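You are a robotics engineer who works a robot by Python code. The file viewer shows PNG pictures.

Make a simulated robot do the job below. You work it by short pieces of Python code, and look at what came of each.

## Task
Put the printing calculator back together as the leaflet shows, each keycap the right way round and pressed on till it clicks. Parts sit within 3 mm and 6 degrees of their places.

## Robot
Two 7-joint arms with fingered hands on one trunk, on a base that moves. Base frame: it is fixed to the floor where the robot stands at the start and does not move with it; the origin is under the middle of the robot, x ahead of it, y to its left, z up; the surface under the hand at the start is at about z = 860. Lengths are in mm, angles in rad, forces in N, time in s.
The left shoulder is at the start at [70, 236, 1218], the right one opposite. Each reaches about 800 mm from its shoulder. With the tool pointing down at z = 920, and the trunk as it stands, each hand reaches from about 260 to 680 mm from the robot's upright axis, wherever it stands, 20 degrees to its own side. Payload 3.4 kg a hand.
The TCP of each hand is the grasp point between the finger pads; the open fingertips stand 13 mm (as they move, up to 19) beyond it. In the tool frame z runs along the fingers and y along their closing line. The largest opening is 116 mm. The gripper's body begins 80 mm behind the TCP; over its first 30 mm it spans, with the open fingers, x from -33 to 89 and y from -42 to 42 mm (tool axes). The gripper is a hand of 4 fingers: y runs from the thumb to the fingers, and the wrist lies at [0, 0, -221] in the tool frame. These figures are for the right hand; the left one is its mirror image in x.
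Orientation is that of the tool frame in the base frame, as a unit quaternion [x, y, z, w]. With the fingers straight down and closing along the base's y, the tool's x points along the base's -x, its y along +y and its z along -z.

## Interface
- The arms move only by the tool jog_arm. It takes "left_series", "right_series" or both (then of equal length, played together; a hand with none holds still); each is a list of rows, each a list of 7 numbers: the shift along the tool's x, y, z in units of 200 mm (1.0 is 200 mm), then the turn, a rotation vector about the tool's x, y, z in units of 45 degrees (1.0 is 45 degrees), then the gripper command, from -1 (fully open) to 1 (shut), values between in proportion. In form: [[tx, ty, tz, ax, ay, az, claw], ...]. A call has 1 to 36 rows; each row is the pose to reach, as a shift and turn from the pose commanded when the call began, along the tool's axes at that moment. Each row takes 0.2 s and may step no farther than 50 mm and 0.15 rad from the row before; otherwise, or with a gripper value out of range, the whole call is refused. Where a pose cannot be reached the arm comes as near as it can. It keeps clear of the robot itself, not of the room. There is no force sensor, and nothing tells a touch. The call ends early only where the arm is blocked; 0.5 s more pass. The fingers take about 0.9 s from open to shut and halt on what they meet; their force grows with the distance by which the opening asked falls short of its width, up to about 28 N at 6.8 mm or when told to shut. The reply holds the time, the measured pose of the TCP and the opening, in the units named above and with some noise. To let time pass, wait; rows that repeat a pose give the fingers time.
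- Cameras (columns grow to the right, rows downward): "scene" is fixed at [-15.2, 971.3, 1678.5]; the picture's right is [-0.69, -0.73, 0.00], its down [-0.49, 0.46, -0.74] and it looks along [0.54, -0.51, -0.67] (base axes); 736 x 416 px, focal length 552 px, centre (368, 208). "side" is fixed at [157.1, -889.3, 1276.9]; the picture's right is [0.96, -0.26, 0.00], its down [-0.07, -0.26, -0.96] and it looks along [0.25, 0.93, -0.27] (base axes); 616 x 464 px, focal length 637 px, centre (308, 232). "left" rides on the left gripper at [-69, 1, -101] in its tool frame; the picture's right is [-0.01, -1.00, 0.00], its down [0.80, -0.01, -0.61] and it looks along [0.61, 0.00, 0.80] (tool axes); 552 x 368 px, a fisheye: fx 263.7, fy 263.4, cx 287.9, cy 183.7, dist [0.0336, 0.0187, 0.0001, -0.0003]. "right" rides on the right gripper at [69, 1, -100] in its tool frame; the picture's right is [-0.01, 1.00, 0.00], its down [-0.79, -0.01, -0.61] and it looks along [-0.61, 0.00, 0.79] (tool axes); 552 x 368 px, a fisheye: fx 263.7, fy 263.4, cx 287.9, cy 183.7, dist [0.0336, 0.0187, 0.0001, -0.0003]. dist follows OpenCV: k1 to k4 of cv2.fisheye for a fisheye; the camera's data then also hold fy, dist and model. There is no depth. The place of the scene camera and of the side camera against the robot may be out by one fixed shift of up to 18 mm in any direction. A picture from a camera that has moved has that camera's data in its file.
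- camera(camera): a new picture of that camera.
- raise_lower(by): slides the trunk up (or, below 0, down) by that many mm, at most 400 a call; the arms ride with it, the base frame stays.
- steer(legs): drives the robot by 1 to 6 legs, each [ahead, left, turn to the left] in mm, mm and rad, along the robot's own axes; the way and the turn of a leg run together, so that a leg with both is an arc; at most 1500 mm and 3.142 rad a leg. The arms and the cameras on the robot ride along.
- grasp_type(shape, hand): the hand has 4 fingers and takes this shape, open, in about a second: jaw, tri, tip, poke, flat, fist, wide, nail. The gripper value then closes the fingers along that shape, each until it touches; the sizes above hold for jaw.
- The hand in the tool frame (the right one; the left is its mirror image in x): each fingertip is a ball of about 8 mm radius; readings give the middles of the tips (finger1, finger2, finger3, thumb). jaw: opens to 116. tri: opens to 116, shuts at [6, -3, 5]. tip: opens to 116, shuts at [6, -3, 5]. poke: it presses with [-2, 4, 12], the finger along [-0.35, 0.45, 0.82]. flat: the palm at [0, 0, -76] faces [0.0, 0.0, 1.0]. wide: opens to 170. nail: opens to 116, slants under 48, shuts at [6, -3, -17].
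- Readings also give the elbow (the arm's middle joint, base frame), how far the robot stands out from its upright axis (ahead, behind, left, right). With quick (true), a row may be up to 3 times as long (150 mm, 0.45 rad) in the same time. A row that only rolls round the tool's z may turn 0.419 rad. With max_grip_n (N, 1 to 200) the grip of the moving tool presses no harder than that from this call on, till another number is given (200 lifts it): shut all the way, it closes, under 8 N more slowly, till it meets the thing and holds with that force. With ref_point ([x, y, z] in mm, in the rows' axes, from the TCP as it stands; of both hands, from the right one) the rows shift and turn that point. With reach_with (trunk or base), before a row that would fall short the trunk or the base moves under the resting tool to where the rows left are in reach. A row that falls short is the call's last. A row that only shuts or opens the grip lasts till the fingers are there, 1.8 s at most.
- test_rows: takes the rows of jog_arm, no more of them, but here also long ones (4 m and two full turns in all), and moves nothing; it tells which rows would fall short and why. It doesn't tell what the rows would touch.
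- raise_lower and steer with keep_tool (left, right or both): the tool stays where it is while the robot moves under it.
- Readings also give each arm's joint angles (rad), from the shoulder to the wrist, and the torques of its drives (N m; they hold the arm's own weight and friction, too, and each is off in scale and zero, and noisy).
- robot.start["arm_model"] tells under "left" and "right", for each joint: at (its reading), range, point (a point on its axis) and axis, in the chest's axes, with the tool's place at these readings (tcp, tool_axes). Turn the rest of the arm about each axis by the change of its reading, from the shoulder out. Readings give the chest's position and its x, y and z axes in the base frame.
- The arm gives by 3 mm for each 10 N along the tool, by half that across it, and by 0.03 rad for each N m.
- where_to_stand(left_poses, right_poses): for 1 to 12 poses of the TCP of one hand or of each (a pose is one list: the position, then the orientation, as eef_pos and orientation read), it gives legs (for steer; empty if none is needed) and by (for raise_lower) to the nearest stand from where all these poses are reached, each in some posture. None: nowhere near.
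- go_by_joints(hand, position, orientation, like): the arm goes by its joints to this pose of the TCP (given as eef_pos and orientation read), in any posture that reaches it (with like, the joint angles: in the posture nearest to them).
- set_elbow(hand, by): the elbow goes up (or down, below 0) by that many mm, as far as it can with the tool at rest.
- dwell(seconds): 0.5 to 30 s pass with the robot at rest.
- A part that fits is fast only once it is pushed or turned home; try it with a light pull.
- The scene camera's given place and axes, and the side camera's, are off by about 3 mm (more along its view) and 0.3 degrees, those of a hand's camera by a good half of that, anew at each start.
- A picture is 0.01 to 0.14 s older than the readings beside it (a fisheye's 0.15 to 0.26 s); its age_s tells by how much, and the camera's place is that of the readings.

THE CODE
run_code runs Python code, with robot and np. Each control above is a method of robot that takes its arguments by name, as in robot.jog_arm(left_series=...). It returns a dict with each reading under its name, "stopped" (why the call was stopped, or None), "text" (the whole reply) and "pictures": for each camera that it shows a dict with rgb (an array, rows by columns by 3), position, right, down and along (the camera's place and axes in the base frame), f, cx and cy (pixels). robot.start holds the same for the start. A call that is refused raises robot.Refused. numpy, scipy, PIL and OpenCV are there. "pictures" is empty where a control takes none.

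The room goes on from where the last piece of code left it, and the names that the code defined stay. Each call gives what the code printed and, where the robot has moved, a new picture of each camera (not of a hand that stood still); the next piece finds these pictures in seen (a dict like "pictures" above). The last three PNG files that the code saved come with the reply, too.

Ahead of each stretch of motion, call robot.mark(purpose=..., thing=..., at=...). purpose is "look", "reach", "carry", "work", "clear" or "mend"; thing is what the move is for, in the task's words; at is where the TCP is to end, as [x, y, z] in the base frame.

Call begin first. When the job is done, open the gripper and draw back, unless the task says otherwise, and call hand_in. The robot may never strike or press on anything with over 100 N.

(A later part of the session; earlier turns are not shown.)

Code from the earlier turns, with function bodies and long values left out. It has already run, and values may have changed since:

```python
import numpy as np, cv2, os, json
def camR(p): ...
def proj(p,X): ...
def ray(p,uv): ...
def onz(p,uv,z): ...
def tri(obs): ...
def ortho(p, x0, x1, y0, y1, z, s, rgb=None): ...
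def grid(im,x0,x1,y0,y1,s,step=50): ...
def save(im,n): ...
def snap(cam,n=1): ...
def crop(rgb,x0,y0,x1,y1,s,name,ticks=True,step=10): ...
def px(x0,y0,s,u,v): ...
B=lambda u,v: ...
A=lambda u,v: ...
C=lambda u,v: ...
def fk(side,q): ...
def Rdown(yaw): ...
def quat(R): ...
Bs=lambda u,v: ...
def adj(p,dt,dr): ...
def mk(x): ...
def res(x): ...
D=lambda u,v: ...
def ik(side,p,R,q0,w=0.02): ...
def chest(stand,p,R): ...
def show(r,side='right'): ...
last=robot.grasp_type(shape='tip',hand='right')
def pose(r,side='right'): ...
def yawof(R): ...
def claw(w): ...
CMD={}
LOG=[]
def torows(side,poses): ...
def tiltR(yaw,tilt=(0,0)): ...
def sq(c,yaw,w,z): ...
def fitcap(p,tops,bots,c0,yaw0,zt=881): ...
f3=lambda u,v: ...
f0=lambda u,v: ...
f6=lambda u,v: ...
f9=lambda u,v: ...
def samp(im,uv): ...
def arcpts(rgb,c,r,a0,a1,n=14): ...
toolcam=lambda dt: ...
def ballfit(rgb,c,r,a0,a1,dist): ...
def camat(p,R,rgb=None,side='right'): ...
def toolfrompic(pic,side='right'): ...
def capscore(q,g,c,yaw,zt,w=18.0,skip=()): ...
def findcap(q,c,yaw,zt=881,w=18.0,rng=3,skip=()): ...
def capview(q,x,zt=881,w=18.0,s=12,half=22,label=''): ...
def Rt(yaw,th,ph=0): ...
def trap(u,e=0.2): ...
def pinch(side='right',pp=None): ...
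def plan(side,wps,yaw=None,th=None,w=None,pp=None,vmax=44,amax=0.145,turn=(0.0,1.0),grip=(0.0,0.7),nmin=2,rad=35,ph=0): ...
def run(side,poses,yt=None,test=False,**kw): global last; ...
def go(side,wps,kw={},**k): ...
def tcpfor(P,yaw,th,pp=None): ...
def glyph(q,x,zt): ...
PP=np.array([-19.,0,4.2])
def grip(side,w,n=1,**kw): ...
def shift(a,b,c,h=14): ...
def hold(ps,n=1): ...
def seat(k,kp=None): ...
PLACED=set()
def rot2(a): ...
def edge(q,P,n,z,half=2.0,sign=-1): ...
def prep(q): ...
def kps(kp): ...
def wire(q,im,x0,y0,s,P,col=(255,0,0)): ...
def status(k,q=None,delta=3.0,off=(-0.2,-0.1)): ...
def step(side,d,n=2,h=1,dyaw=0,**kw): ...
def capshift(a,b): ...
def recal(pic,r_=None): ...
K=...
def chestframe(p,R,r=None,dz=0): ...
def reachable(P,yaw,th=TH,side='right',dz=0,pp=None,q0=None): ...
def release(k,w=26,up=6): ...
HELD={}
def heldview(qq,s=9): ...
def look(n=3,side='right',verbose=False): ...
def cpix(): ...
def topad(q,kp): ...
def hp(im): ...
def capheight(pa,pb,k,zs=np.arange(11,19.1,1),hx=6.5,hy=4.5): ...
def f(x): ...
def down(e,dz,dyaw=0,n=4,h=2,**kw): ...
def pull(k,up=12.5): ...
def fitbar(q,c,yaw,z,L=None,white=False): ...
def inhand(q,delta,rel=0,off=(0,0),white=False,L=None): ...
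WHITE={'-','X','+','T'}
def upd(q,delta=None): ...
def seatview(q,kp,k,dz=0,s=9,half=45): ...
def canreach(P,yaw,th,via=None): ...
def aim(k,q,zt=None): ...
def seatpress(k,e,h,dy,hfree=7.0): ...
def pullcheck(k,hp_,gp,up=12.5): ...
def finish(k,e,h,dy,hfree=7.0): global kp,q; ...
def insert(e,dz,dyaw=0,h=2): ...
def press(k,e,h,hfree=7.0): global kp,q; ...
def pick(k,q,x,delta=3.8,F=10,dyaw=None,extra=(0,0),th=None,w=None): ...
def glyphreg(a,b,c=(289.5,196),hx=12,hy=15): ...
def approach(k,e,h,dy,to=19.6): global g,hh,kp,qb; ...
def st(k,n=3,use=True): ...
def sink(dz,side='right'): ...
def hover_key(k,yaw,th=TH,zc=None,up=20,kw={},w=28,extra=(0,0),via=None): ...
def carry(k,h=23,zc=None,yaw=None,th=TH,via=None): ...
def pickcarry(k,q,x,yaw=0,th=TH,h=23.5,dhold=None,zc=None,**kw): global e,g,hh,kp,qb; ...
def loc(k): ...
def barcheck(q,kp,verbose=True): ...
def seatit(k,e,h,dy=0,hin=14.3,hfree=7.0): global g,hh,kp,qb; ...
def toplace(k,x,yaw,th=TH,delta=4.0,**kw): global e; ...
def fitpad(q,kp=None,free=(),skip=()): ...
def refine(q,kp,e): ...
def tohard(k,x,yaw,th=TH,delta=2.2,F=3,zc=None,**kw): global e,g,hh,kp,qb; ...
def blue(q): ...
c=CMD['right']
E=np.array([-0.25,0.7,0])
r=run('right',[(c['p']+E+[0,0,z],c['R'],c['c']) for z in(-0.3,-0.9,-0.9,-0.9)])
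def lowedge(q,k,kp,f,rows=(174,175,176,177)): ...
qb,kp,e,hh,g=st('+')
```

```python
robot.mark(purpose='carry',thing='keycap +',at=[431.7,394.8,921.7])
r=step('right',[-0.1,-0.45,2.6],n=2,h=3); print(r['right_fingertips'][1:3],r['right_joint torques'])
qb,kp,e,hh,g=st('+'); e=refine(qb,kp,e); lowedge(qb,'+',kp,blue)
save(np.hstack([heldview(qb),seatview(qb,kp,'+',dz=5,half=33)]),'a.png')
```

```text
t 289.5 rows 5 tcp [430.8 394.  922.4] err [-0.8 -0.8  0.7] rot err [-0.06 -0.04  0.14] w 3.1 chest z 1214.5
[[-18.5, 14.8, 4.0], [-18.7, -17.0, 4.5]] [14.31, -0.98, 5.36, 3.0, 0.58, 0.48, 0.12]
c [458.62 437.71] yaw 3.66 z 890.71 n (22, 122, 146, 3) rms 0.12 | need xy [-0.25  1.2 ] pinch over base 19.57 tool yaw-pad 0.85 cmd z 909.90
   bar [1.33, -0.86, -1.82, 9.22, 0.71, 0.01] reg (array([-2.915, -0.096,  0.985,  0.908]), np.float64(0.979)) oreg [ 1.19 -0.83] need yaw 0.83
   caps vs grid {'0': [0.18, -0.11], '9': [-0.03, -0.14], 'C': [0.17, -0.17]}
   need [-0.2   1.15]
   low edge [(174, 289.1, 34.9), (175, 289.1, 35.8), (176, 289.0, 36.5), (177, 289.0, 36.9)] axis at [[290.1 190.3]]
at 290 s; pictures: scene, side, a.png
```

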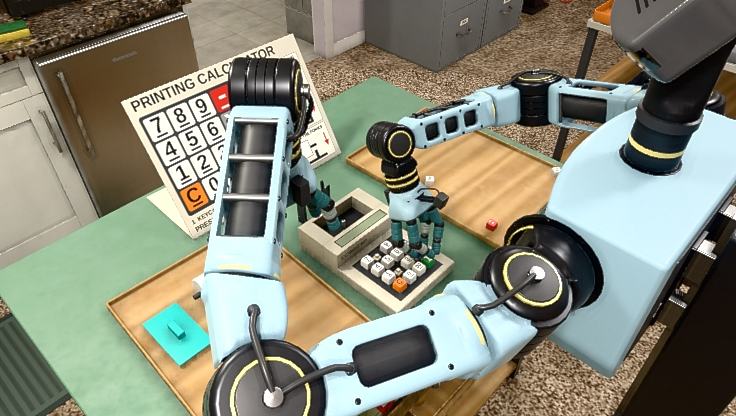

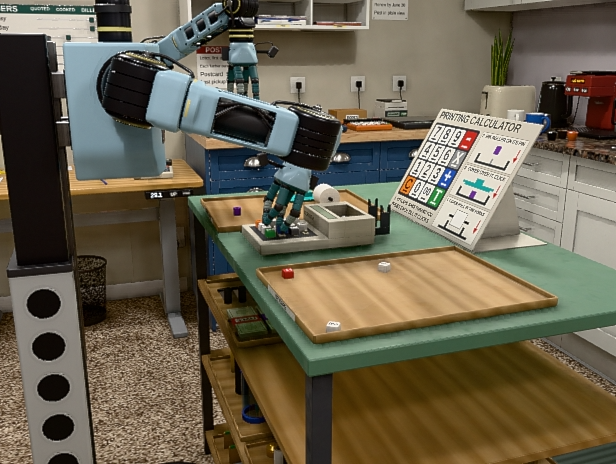

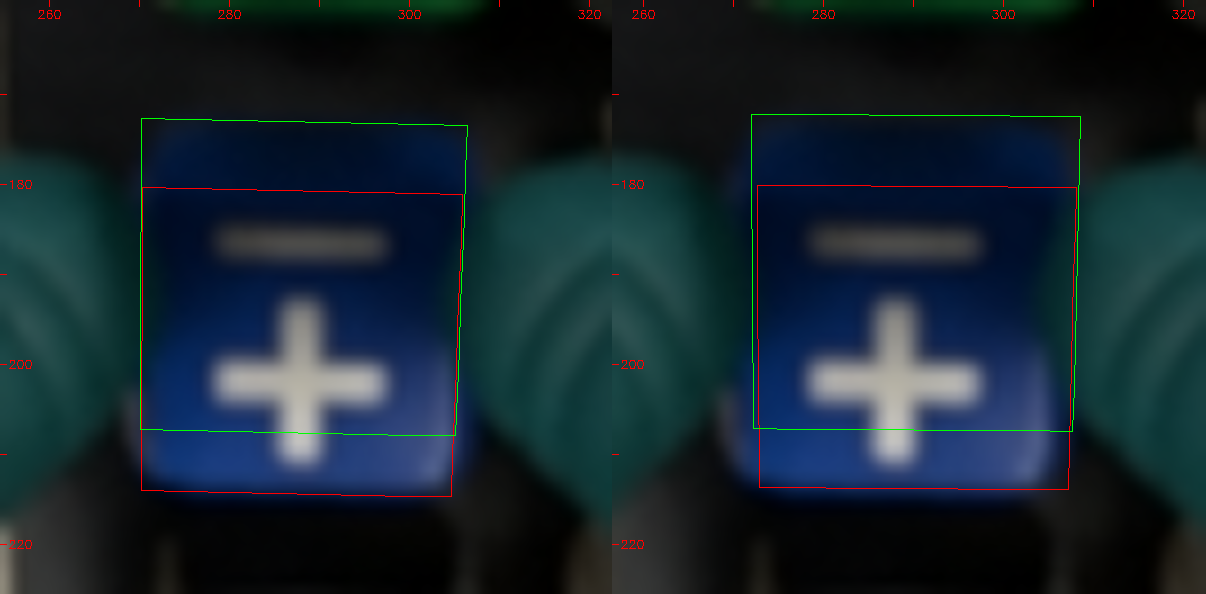

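```python
r=step('right',[-0.15,0.8,0.4],n=2,h=2); print(r['right_fingertips'][1:3],r['right_joint torques'])
qb,kp,e,hh,g=st('+'); e=refine(qb,kp,e); lowedge(qb,'+',kp,blue)
save(np.hstack([heldview(qb),seatview(qb,kp,'+',dz=5,half=33)]),'a.png')
```

```text
t 290.4 rows 4 tcp [430.8 394.1 922.4] err [-0.6 -1.5  0.3] rot err [-0.04 -0.04  0.25] w 3.1 chest z 1214.5
[[-18.5, 14.8, 4.0], [-18.7, -17.0, 4.5]] [14.46, -0.76, 5.45, 3.37, 0.62, 0.52, 0.04]
c [458.57 437.71] yaw 3.71 z 890.77 n (22, 122, 146, 3) rms 0.12 | need xy [-0.27  1.16] pinch over base 19.51 tool yaw-pad 0.86 cmd z 910.30
   bar [1.32, -0.92, -1.87, 9.27, 0.7, 0.02] reg (array([-2.994, -0.104,  0.985,  0.95 ]), np.float64(0.979)) oreg [ 1.18 -0.87] need yaw 0.86
   caps vs grid {'0': [0.17, -0.12], '9': [-0.04, -0.16], 'C': [0.17, -0.17]}
   need [-0.22  1.1 ]
   low edge [(174, 289.0, 34.8), (175, 289.1, 35.6), (176, 289.2, 36.2), (177, 289.1, 36.6)] axis at [[290.  190.3]]
at 290 s; pictures: scene, side, a.png
```

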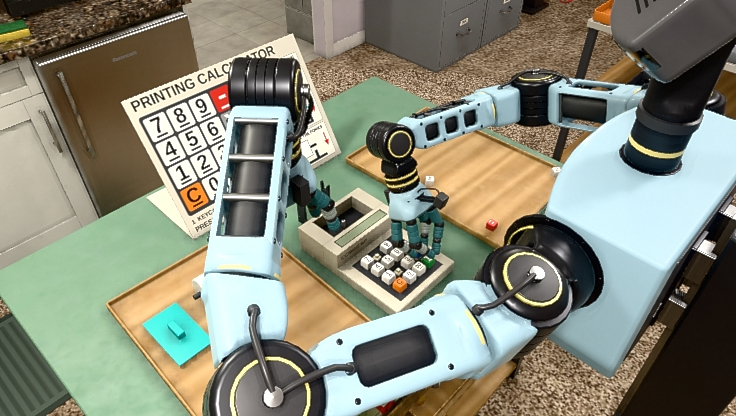

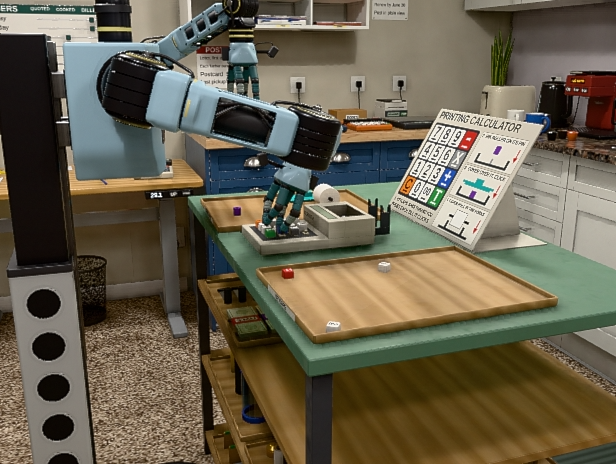

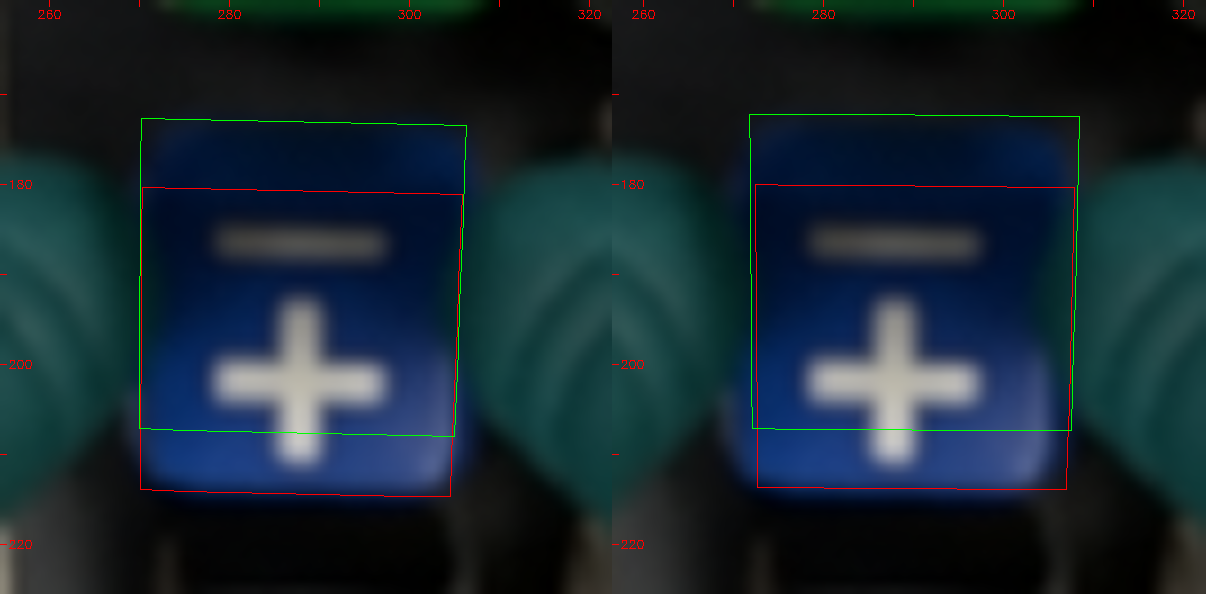

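```python
r=step('right',[-0.05,0.65,0.6],n=2,h=2); print(r['right_fingertips'][1:3],r['right_joint torques'])
qb,kp,e,hh,g=st('+'); e=refine(qb,kp,e); lowedge(qb,'+',kp,blue)
save(np.hstack([heldview(qb),seatview(qb,kp,'+',dz=5,half=33)]),'a.png')
```

```text
t 291.3 rows 4 tcp [430.8 395.2 923.6] err [-0.6 -1.1  0.9] rot err [-0.06 -0.04  0.14] w 3.1 chest z 1214.5
[[-18.5, 14.8, 4.0], [-18.7, -17.0, 4.5]] [14.14, -1.52, 5.48, 3.47, 0.69, 0.46, 0.07]
c [457.9  437.67] yaw 3.64 z 890.63 n (20, 123, 146, 3) rms 0.14 | need xy [-0.02  0.54] pinch over base 20.29 tool yaw-pad 0.86 cmd z 910.90
   bar [1.31, -0.93, -1.8, 9.24, 0.67, 0.02] reg (array([-2.987, -0.083,  0.986,  0.956]), np.float64(0.979)) oreg [ 1.19 -0.86] need yaw 0.83
   caps vs grid {'0': [0.19, -0.05], '9': [0.01, -0.18], 'C': [0.1, -0.14]}
   need [0.01 0.48]
   low edge [(174, 288.3, 37.4), (175, 288.6, 38.1), (176, 288.8, 38.5), (177, 288.8, 38.4)] axis at [[288.8 190.7]]
at 291 s; pictures: scene, side, a.png
```

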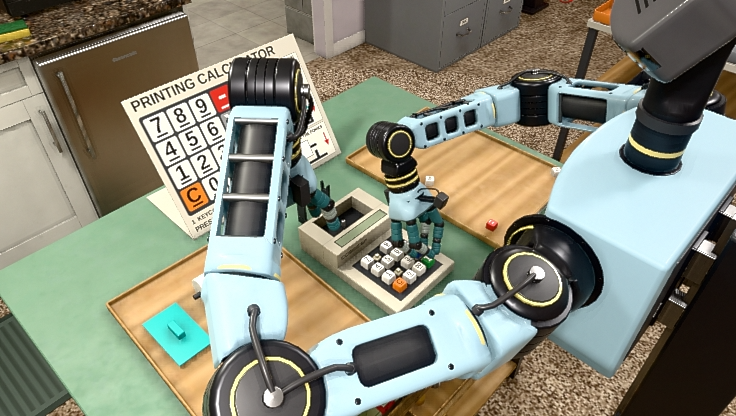

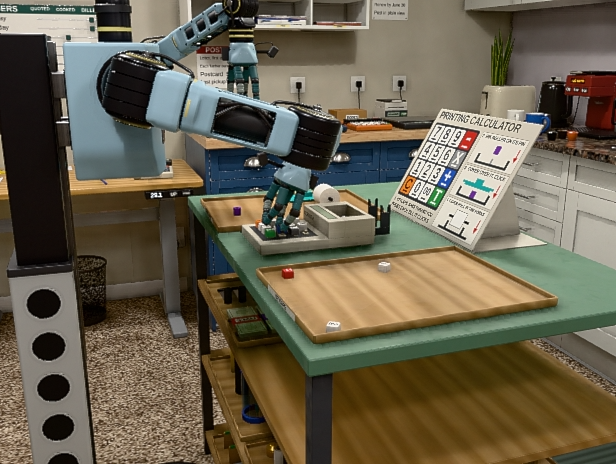

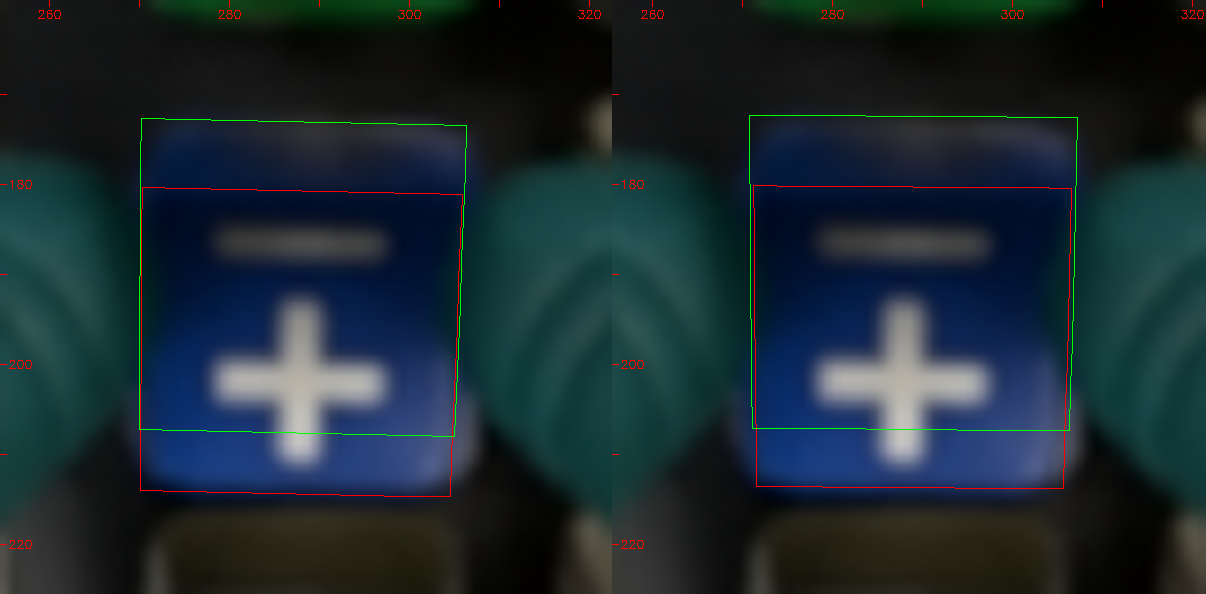

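```python
r=grip('right',24.5,n=3); print(r['right_fingertips'][1:3],r['right_joint torques'])
q=look(3); kp=fitpad(q); print(kps(kp),'h',(q['tcp']+q['R']@PP)[2]-kp['z'])
g,cc=glyphreg(HELD['q'],q,c=cpix(),hx=8,hy=13); print(g,cc,'dist',131/g[2])
save(np.hstack([seatview(q,kp,'+',dz=2,half=33),seatview(q,kp,'+',dz=6,half=33)]),'a.png')
```

```text
t 293.2 rows 3 tcp [430.6 395.  924.1] err [-0.8 -1.3  1.4] rot err [-0.09 -0.05  0.02] w 24.7 chest z 1214.7
[[-19.3, 18.2, 3.5], [-18.7, -19.8, 3.7]] [14.21, -1.46, 5.51, 3.98, 0.66, 1.31, 0.06]
c [458.12 438.44] yaw 3.61 z 890.82 n (30, 127, 165, 1) rms 0.14 h 20.644981649044098
[ 0.982 -2.104  0.941 -0.4  ] 0.98 dist 139.2136025504782
at 293 s; pictures: scene, right, side, a.png
```

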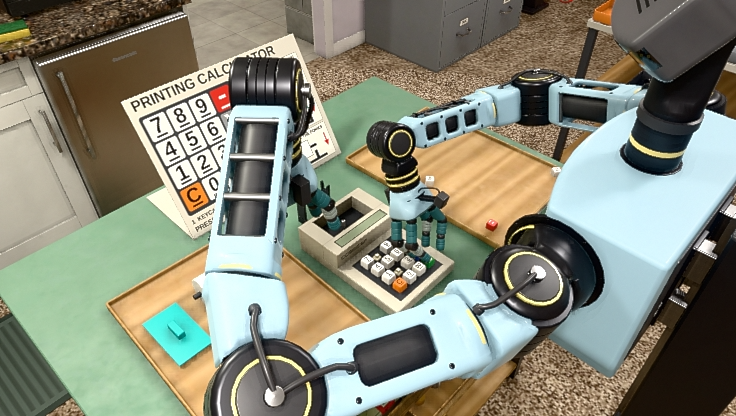

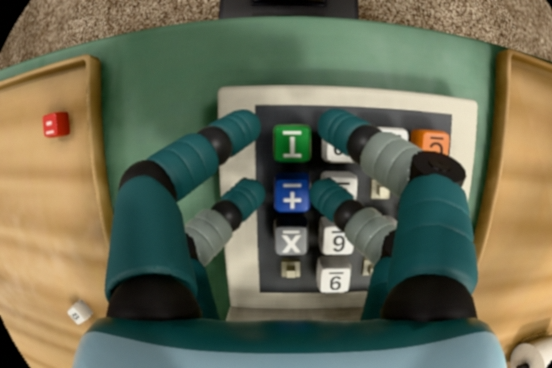

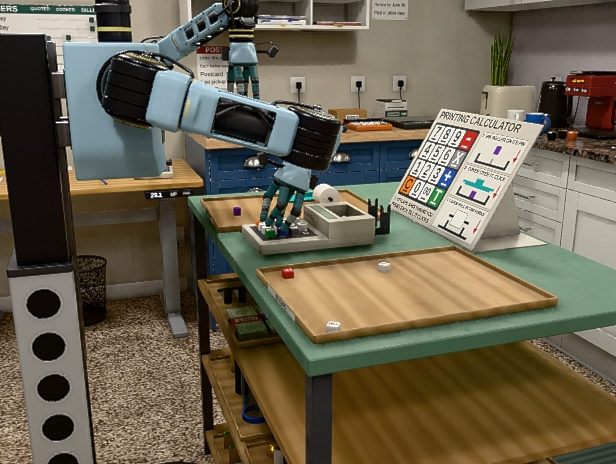

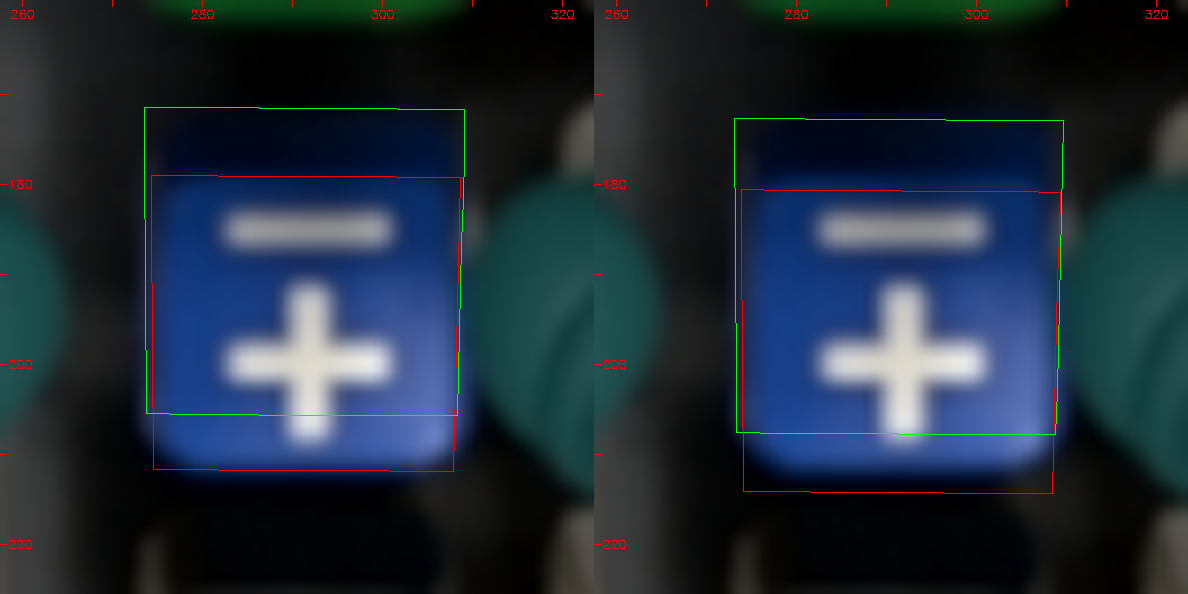

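```python
def tippress(k,q,kp,hfree=16.3,hup=27.5):
    c=CMD['right']; R=c['R']; pm=q['tcp']+q['R']@PP; h=pm[2]-kp['z']; E=np.r_[seat(k,kp)-pm[:2],0]; p0=pinch(); print('shift',E.round(2),'h %.1f'%h)
    z0=889.8
    robot.mark(purpose='work',thing='keycap '+k,at=[round(float(v),1) for v in np.r_[(p0+E)[:2],z0+hfree]-R@PP])
    P=lambda f,hz,cl:(np.r_[(p0+E*f)[:2],z0+hz]-R@PP,R,cl)
    ps=[P(.3,(p0[2]-z0+hup)/2+1,c['c']),P(.7,hup,c['c']),P(1,hup,1.0),P(1,hup,1.0),P(1,23,1.0),P(1,19,1.0),P(1,hfree,1.0),P(1,hfree,1.0),P(1,hfree,1.0)]
    r=run('right',ps,max_grip_n=10); print(r['right_fingertips'][1:3],r['right_joint torques'])
    q2=look(3); kp2=fitpad(q2); print('pressed: h %.2f'%((q2['tcp']+q2['R']@PP)[2]-kp2['z']),'xy err',(seat(k,kp2)-(q2['tcp']+q2['R']@PP)[:2]).round(2))
    return q2,kp2
qrest,kprest=q,kp
q,kp=tippress('+',q,kp)
save(seatview(q,kp,'+',dz=-3.8,s=6,half=60),'a.png')
```

```text
shift [1.27 1.11 0.  ] h 20.6
t 296.8 rows 9 tcp [430.4 396.9 922.9] err [-2.3 -0.5  5. ] rot err [-0.25 -0.28  0.3 ] w 0.1 chest z 1214.2
[[-18.9, 7.3, 3.9], [-19.1, -3.7, 3.6]] [10.75, -0.35, 2.85, 1.55, -1.11, 1.05, 0.07]
pressed: h 20.34 xy err [ 0.77 -1.47]
at 297 s; pictures: scene, right, side, a.png
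```

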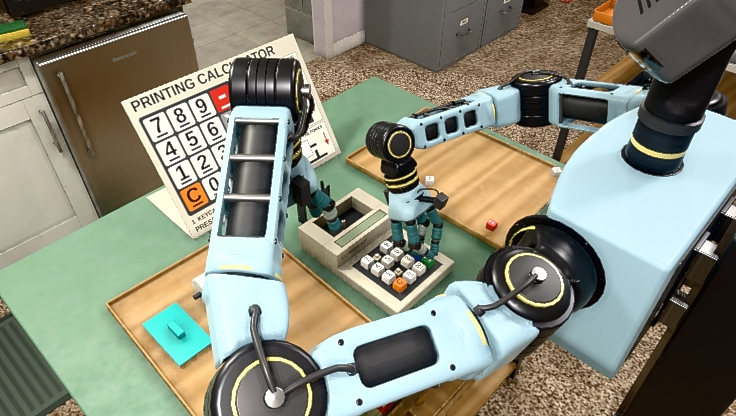

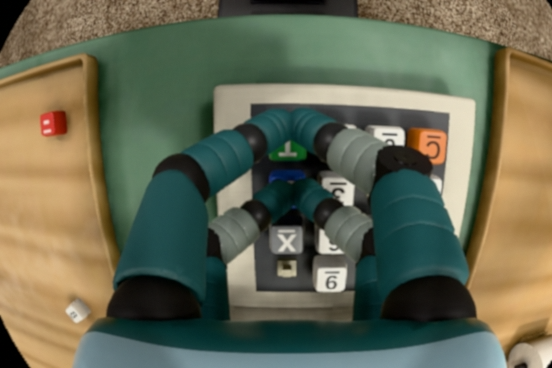

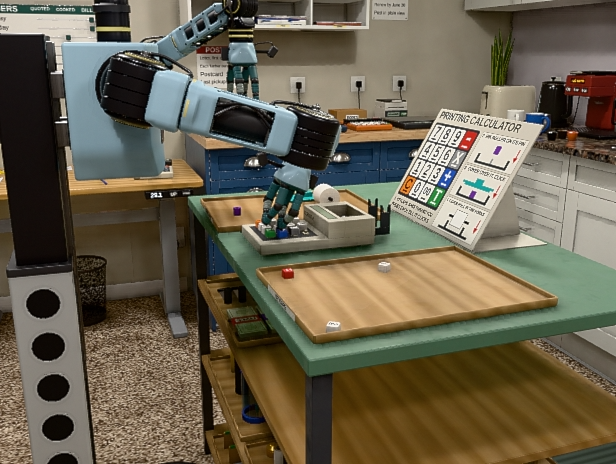

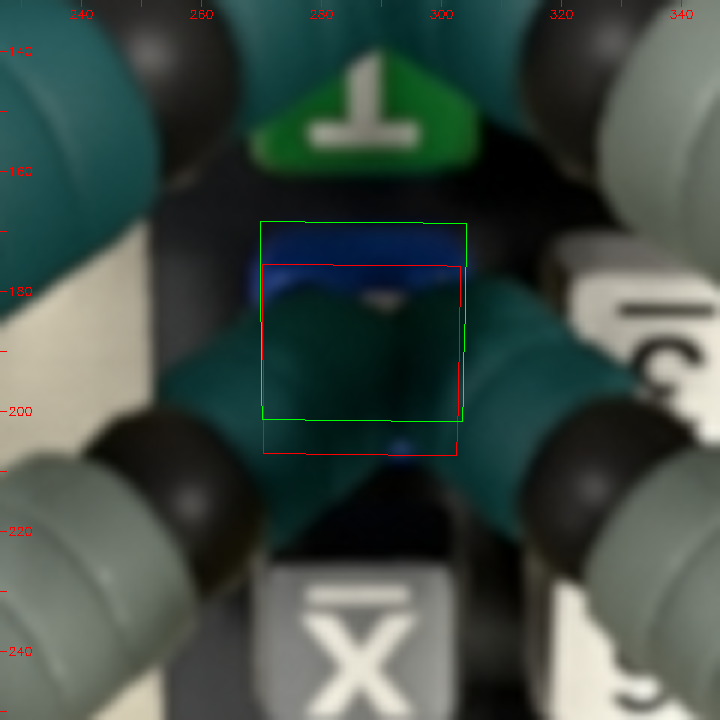

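```python
def liftoff(k,up=12,w=28):
    c=CMD['right']; robot.mark(purpose='clear',thing='keycap '+k,at=[round(float(v),1) for v in c['p']+[0,0,up]])
    ps=[(c['p']+[0,0,up*f],c['R'],cl) for f,cl in((.4,c['c']),(.8,c['c']),(1,claw(w)),(1,claw(w)),(1,claw(w)))]
    r=run('right',ps); q=look(3); kp=fitpad(q); print(kps(kp),'h %.2f'%((q['tcp']+q['R']@PP)[2]-kp['z']))
    for z in(15.1,16.1,17.1):
        b=fitbar(topad(q,kp),loc(k),0,z,white=k in WHITE); b[:2]-=loc(k); print('   top at',z,'bar',b.round(2))
    barcheck(q,kp); return q,kp
q,kp=liftoff('+')
g,cc=glyphreg(HELD['q'],q,c=cpix(),hx=8,hy=13); print(g,cc,'dist',131/g[2])
for z in(15.1,16.1,17.1):
    b=fitbar(topad(qrest,kprest),loc('+'),0,z,white=False); b[:2]-=loc('+'); print('   before press: top at',z,'bar',b.round(2))
save(np.hstack([seatview(q,kp,'+',dz=0,half=33),seatview(q,kp,'T',dz=0,half=33)]),'a.png')
```

```text
t 298.2 rows 5 tcp [431.8 396.5 930.9] err [-0.9 -0.9  1. ] rot err [-0.18  0.09  0.16] w 25.7 chest z 1214.2
c [458.52 437.27] yaw 3.68 z 890.41 n (36, 128, 169, 2) rms 0.14 h 28.12
   top at 15.1 bar [ 0.1  -0.13  0.45  9.62  0.94  0.01]
   top at 16.1 bar [-0.09 -0.1   0.38  9.5   0.9   0.01]
   top at 17.1 bar [-0.29 -0.09  0.37  9.43  0.9   0.01]
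   fitted caps vs grid {'9': [-0.03, -0.03, -0.09, 8.75], 'C': [0.19, -0.14, -0.25, 8.59], 'X': [0.06, -0.04, 0.64, 9.22]}
[-5.071  0.066  1.101 -0.302] 0.331 dist 118.98274296094459
   before press: top at 15.1 bar [-0.63 -6.06  9.81 20.38  1.26  0.05]
   before press: top at 16.1 bar [  59.71 -216.03   32.1   255.8     3.56    0.  ]
   before press: top at 17.1 bar [ 17.1  -44.01 -31.69 204.05   1.01   0.01]
at 298 s; pictures: scene, right, side, a.png
```

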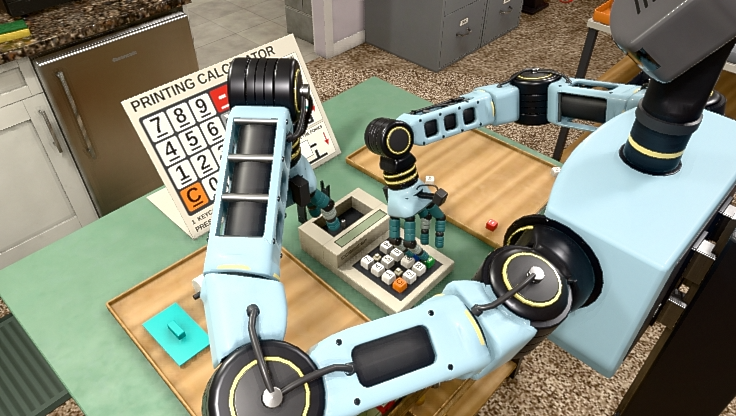

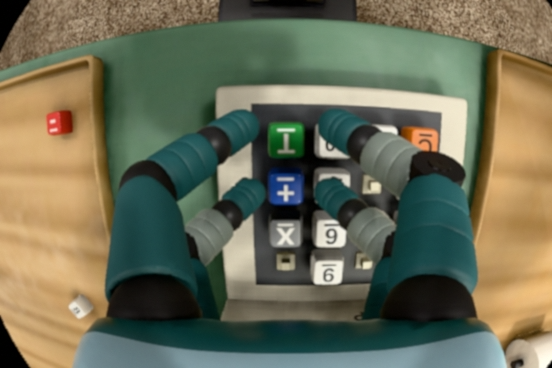

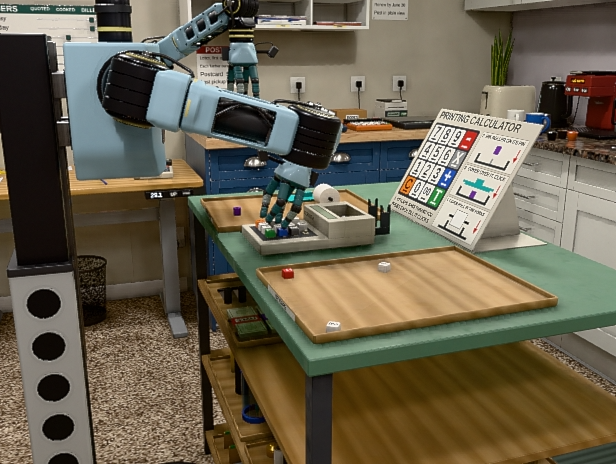

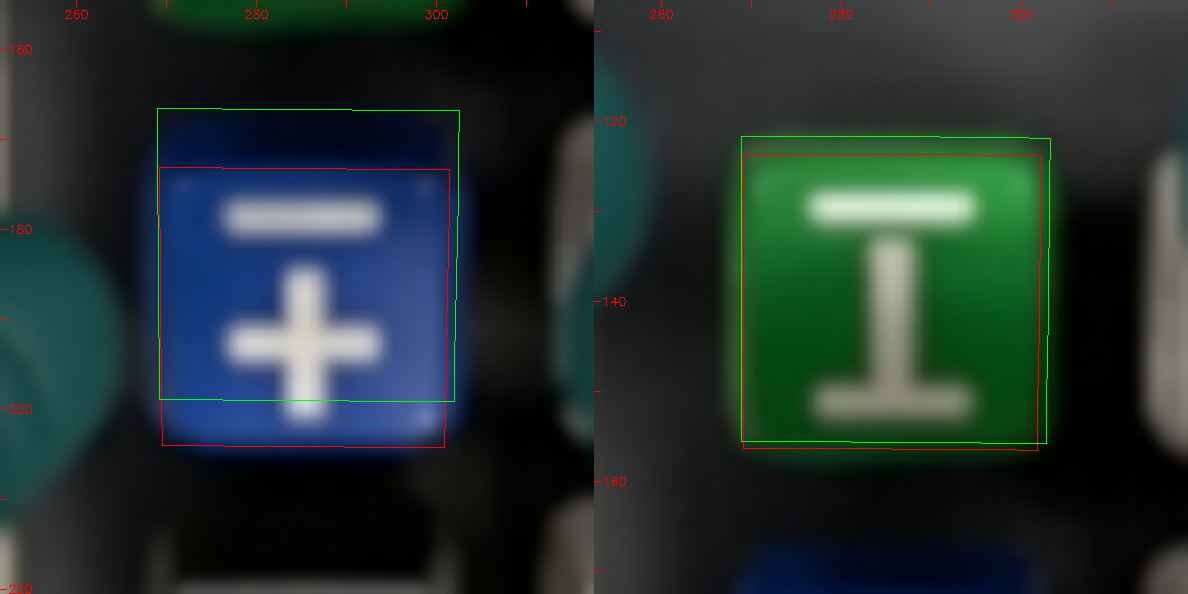

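```python
PLACED.add('+'); qplus,kpplus=q,kp
print(K['8'],K['2'],K['-'])
r=hover_key('8',127,kw=dict(max_grip_n=10))
if r is not None:
    print(r['right_joint angles'] if 'right_joint angles' in r else [k for k in r.keys()])
    q=look(3); qa=q; x=aim('8',q); save(capview(q,x),'a.png')
```

```text
(601, 188, 127) (420, -57, -34) (414.5, 202.5, -175)
t 302.4 rows 19 tcp [609.4 174.9 920.1] err [-0.9 -0.8 -0.2] rot err [-0.29 -0.14  0.17] w 26.3 chest z 1213.9
t 303.5 rows 5 tcp [608.9 176.1 913.6] err [-1.4  0.4  2.3] rot err [-0.19 -0.18  0.19] w 26.3 chest z 1213.9
[1.649, 0.634, -1.974, 1.74, 1.183, -1.44, -2.548]
8 edges [601.65 188.08 126.72] bar [601.65 188.39 127.32   8.88   0.55   0.01] pinch [600.43 188.56 900.58] tool yaw 127.15
at 304 s; pictures: scene, right, side, a.png
```

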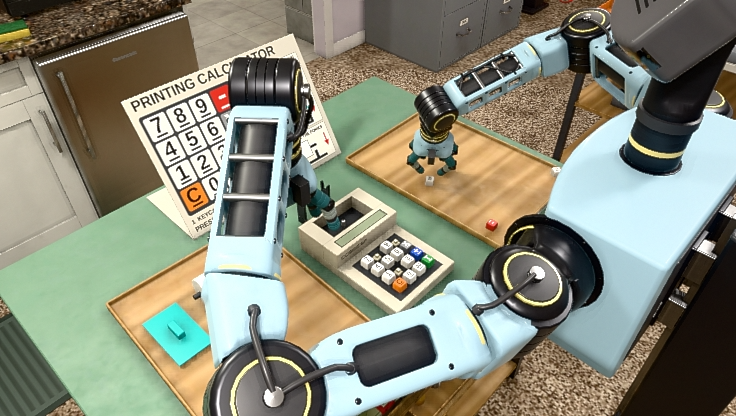

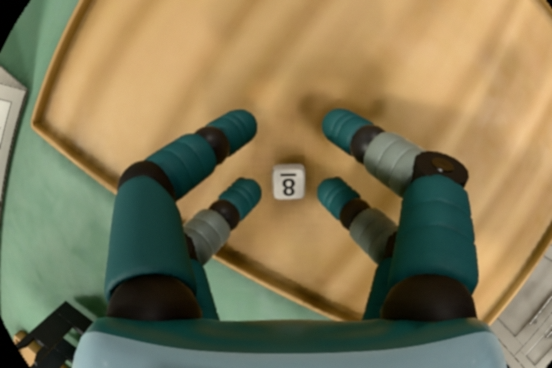

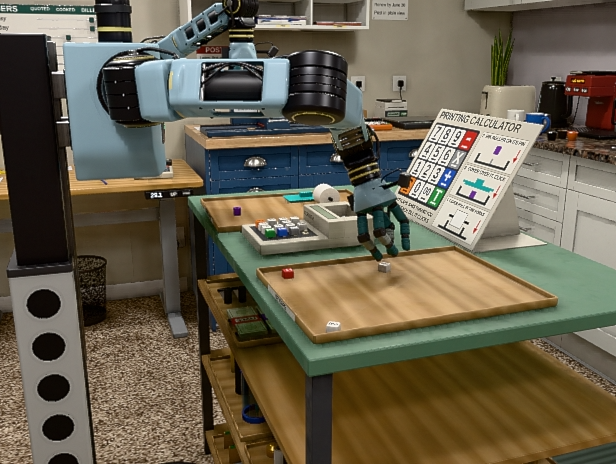

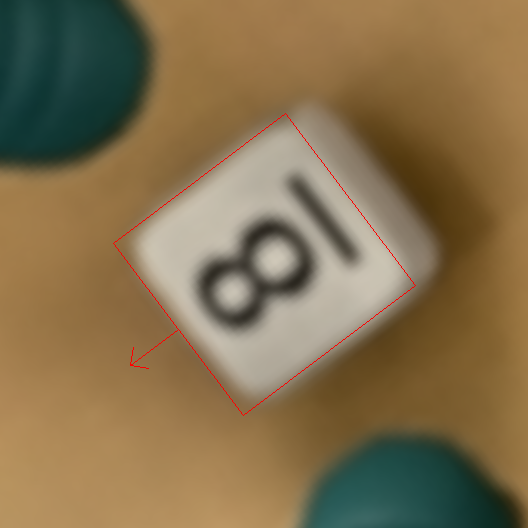

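```python
SC_plus=snap('scene',6); SD_plus=snap('side',6)
tohard('8',x,3.7,delta=2.0)
save(crop(SC_plus['rgb'],350,230,450,310,9,None),'b.png')
```

```text
t 306.2 rows 6 tcp [610.7 175.4 889.9] err [-0.8 -0.1  1.6] rot err [-0.19 -0.18  0.31] w 2.1 chest z 1213.8
[[19.4, 7.7, 4.1], [-18.9, 17.6, 3.8], [-19.0, -15.2, 4.8], [19.6, -4.0, 5.2]]
held 8 pinch [601.93 187.93 877.17] delta 2.3 off [0.44 0.64] rel yaw 0.07 bar [8.94 0.47 0.01] edges-bar [ 0.24 -0.23  0.61]
t 310.7 rows 20 tcp [480.7 453.  942.1] err [-2.3  0.7  0.5] rot err [-0.26  0.06 -0.02] w 1.9 chest z 1215.1
t 311.8 rows 5 tcp [482.6 451.2 930.7] err [-0.4 -1.1  0.1] rot err [-0.37 -0.05  0.01] w 1.9 chest z 1215.1
[[-18.9, 17.6, 3.8], [-19.0, -15.2, 4.8]]
c [458.9  437.11] yaw 3.68 z 890.47 n (19, 141, 161, 5) rms 0.08 | need xy [ 0.7  -0.37] pinch over base 27.99 tool yaw-pad -0.11 cmd z 918.80
   bar [0.44, 1.05, 0.69, 9.13, 0.58, 0.03] reg (array([ 0.57 , -0.338,  0.99 ,  0.44 ]), np.float64(0.973)) oreg [0.4  0.93] need yaw 0.06
   caps vs grid {'0': [0.19, -0.08], '00': [0.2, -0.08], '1': [0.07, -0.06], '3': [0.11, 0.0], 'C': [0.18, -0.06]}
   need [ 0.75 -0.39]
at 312 s; pictures: scene, right, side, a.png, b.png
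```

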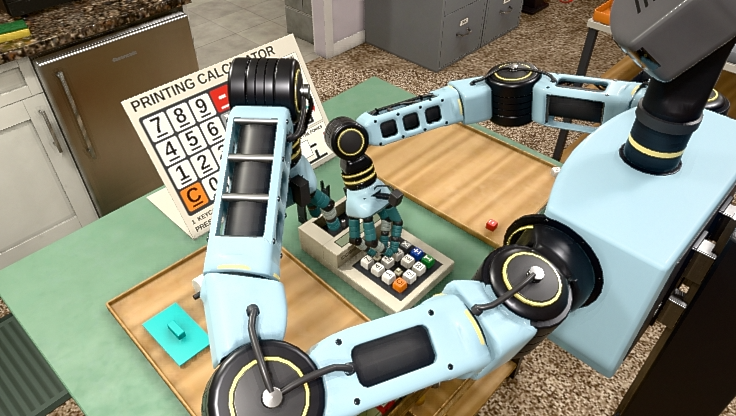

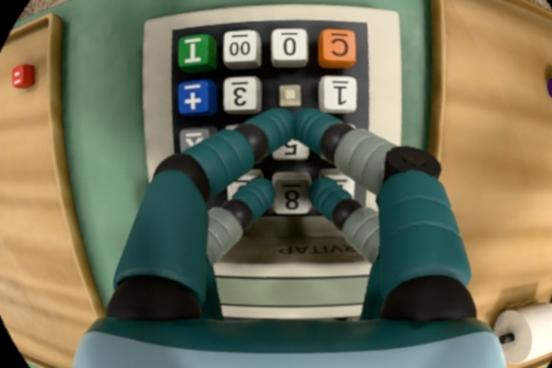

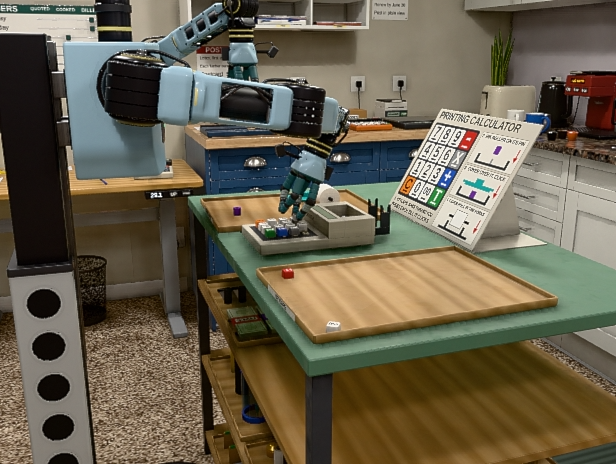

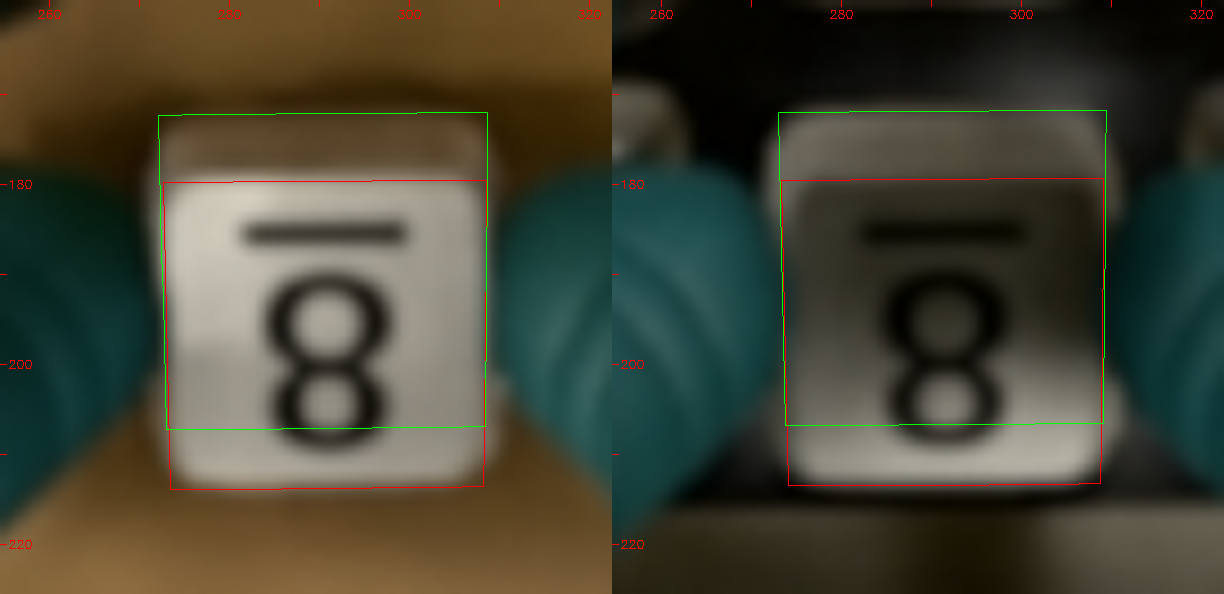

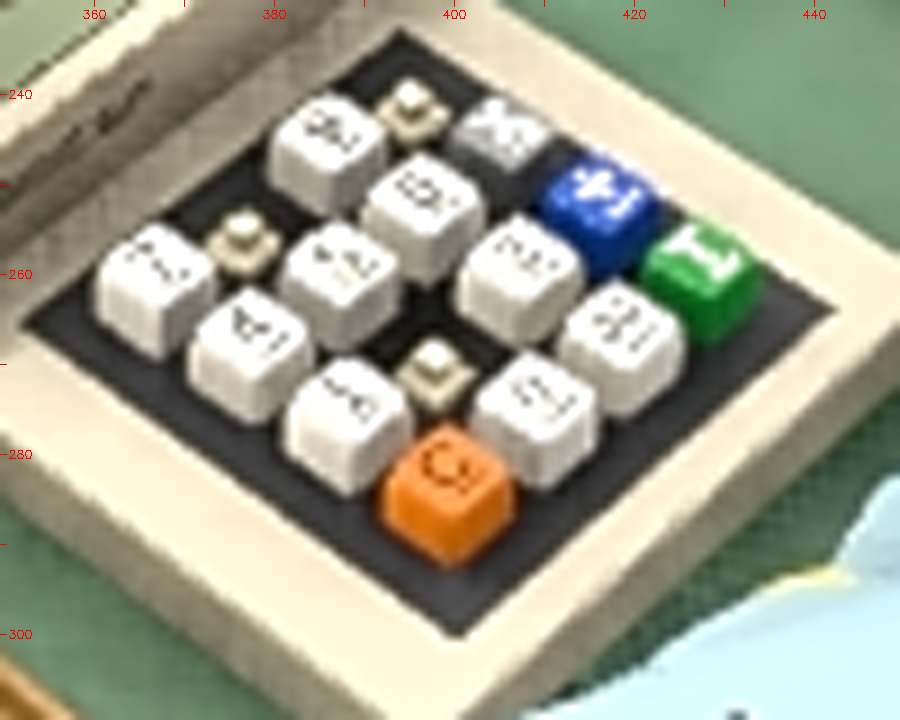

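```python
pa,pb=topad(qplus,kpplus),topad(qb,kp)
for k in ['+','T']:
    o=capheight(pa,pb,k); zz=[np.polyval(np.polyfit(o[:,j],o[:,0],1),0) for j in (1,2)]; print(k,'height from x, y parallax',np.round(zz,2),o[4])
e=approach('8',e*0.85,hh,HELD['dy'],to=20.0); e=refine(qb,kp,e); print(last['right_fingertips'][1:3],last['right_joint torques'])
save(np.hstack([heldview(qb),seatview(qb,kp,'8',dz=6,half=33)]),'a.png')
```

```text
+ height from x, y parallax [15.01 15.  ] [15.    0.    0.    0.99]
T height from x, y parallax [15.28 15.05] [15.   -0.1   0.    0.99]
t 313.1 rows 5 tcp [482.5 450.6 922.2] err [-1.2 -1.4 -0.4] rot err [-0.37 -0.17 -0.05] w 2.0 chest z 1215.2
c [458.55 437.26] yaw 3.71 z 890.08 n (20, 139, 160, 4) rms 0.08 | need xy [-0.2  0.2] pinch over base 20.50 tool yaw-pad -0.10 cmd z 910.81
   bar [0.55, 1.19, 0.41, 9.07, 0.51, 0.03] reg (array([ 0.926, -0.098,  0.989,  0.183]), np.float64(0.979)) oreg [0.52 1.11] need yaw 0.01
   caps vs grid {'0': [0.13, -0.08], '00': [0.19, -0.14], '1': [0.13, -0.16], '3': [0.11, -0.11], 'C': [0.16, -0.07]}
   need [-0.16  0.16]
[[-18.9, 17.6, 3.8], [-19.3, -14.3, 3.7]] [14.09, 0.21, 4.03, 2.04, 0.07, 0.23, 0.13]
at 313 s; pictures: scene, right, side, a.png
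```

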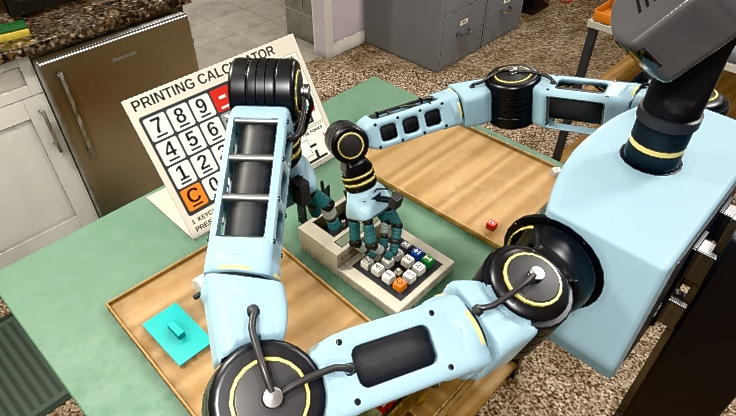

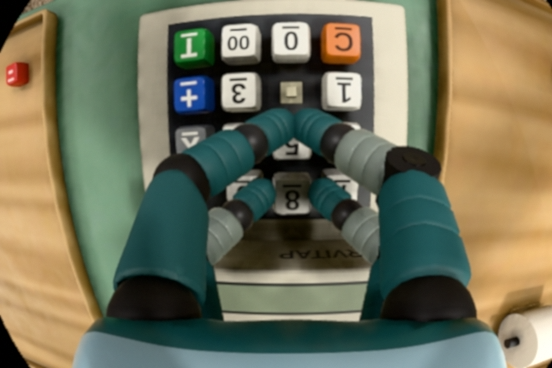

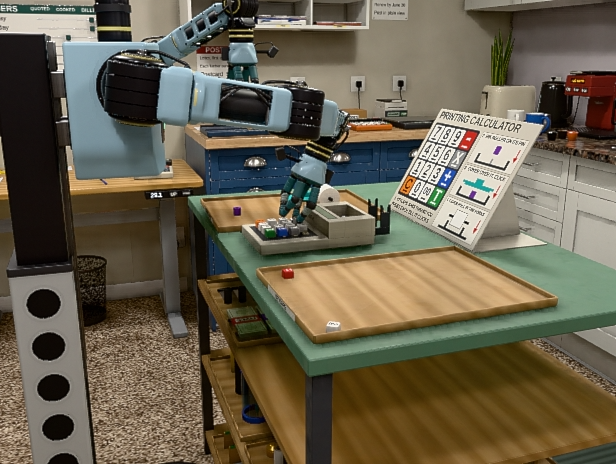

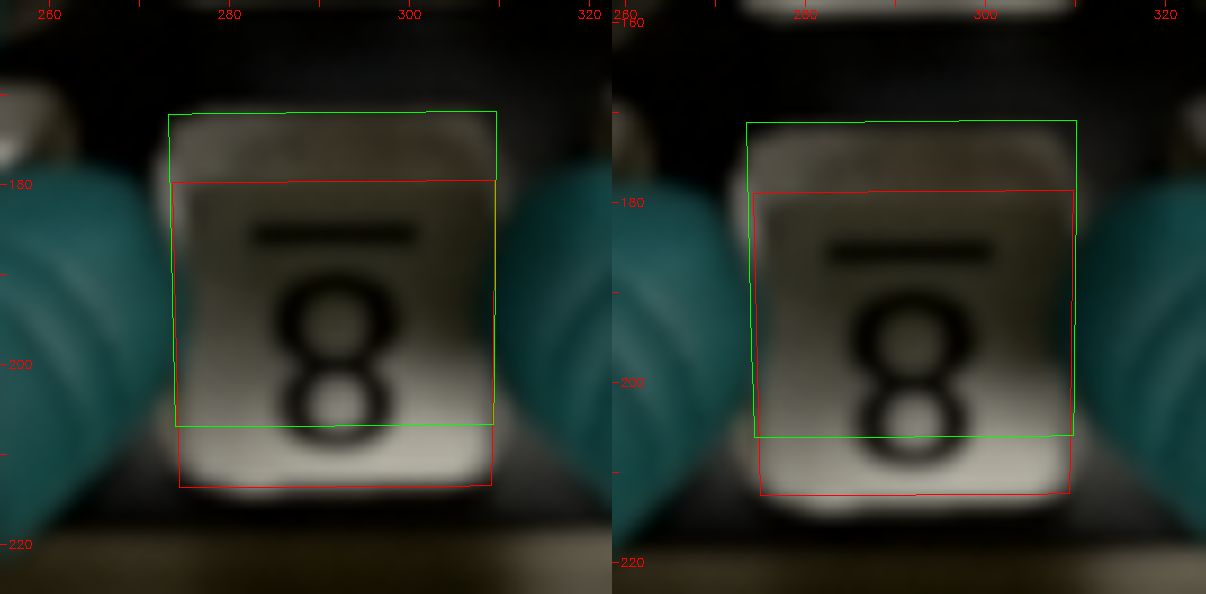

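```python
gray=lambda q:q['rgb'].mean(2)
lowedge(qb,'8',kp,gray,rows=(173,174,175,176))
np.set_printoptions(linewidth=220)
print(gray(qb)[173:179,268:316].round().astype(int))
```

```text
low edge [(173, 291.5, 35.2), (174, 291.4, 36.5), (175, 291.5, 37.5), (176, 291.6, 38.4)] axis at [[292. 189.]]
[[ 1  1  0  1  2 13 30 42 51 59 64 65 65 64 66 64 62 58 54 50 48 46 46 46 46 46 43 42 42 42 42 44 46 47 48 51 54 56 56 51 41 28 22 21 20 18 16 15]
 [ 0  0  1  0  3 25 50 65 71 73 73 72 70 69 67 65 63 59 55 52 50 49 48 49 48 46 45 44 42 42 43 46 47 47 47 49 53 57 58 58 51 36 26 23 22 19 18 16]
 [ 0  1  0  1  8 34 60 74 76 76 73 72 69 66 64 59 57 56 52 49 48 49 49 49 48 47 45 44 43 41 42 43 44 44 43 44 46 50 53 56 52 42 31 24 22 20 18 16]
 [ 1  0  0  2 19 44 65 75 77 76 74 71 67 64 59 56 55 54 51 49 49 50 50 49 49 48 46 45 43 42 41 43 44 44 43 42 43 44 47 52 53 48 36 26 23 21 19 17]
 [ 1  1  0 10 37 63 75 77 77 76 75 72 66 61 58 55 55 56 55 52 50 52 51 50 50 48 48 45 45 43 44 45 46 46 46 44 44 42 43 47 51 49 41 31 24 21 18 16]
 [ 6  3  2 16 53 81 86 80 76 77 76 72 66 61 58 56 57 59 58 56 54 54 53 51 52 50 49 47 46 46 46 48 49 50 49 49 45 43 42 44 47 48 44 36 28 22 19 17]]
at 313 s; pictures: none, as the robot has not moved
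```

```python
def letgo(k,d=(0,0,-1.0),w=24.5):
    c=CMD['right']; p=c['p']+np.array(d,float); robot.mark(purpose='carry',thing='keycap '+k,at=[round(float(v),1) for v in p])
    r=run('right',[(p,c['R'],c['c'])]*2+[(p,c['R'],claw(w))]*2); print(r['right_fingertips'][1:3],r['right_joint torques'])
    q=look(3); kp=fitpad(q); h=(q['tcp']+q['R']@PP)[2]-kp['z']; print(kps(kp),'h',h)
    g,cc=glyphreg(HELD['q'],q,c=cpix(),hx=8,hy=13); print(g,cc,'dist',131/g[2])
    save(np.hstack([seatview(q,kp,k,dz=2,half=33),seatview(q,kp,k,dz=6,half=33)]),'a.png'); return q,kp
q,kp=letgo('8',(-0.05,0.2,-1.0))
```

```text
t 315.1 rows 4 tcp [482.4 451.  921.9] err [-1.2 -1.2  0.3] rot err [-0.34 -0.16  0.06] w 24.7 chest z 1215.2
[[-19.2, 17.2, 2.6], [-18.7, -16.3, 3.0]] [14.38, 0.87, 3.56, 1.13, -0.39, 0.17, 0.17]
c [458.29 437.42] yaw 3.79 z 890.15 n (28, 141, 180, 6) rms 0.10 h 19.9438746930349
[ 0.062  1.547  1.002 -0.617] 0.99 dist 130.73852295409182
at 315 s; pictures: scene, right, side, a.png
```

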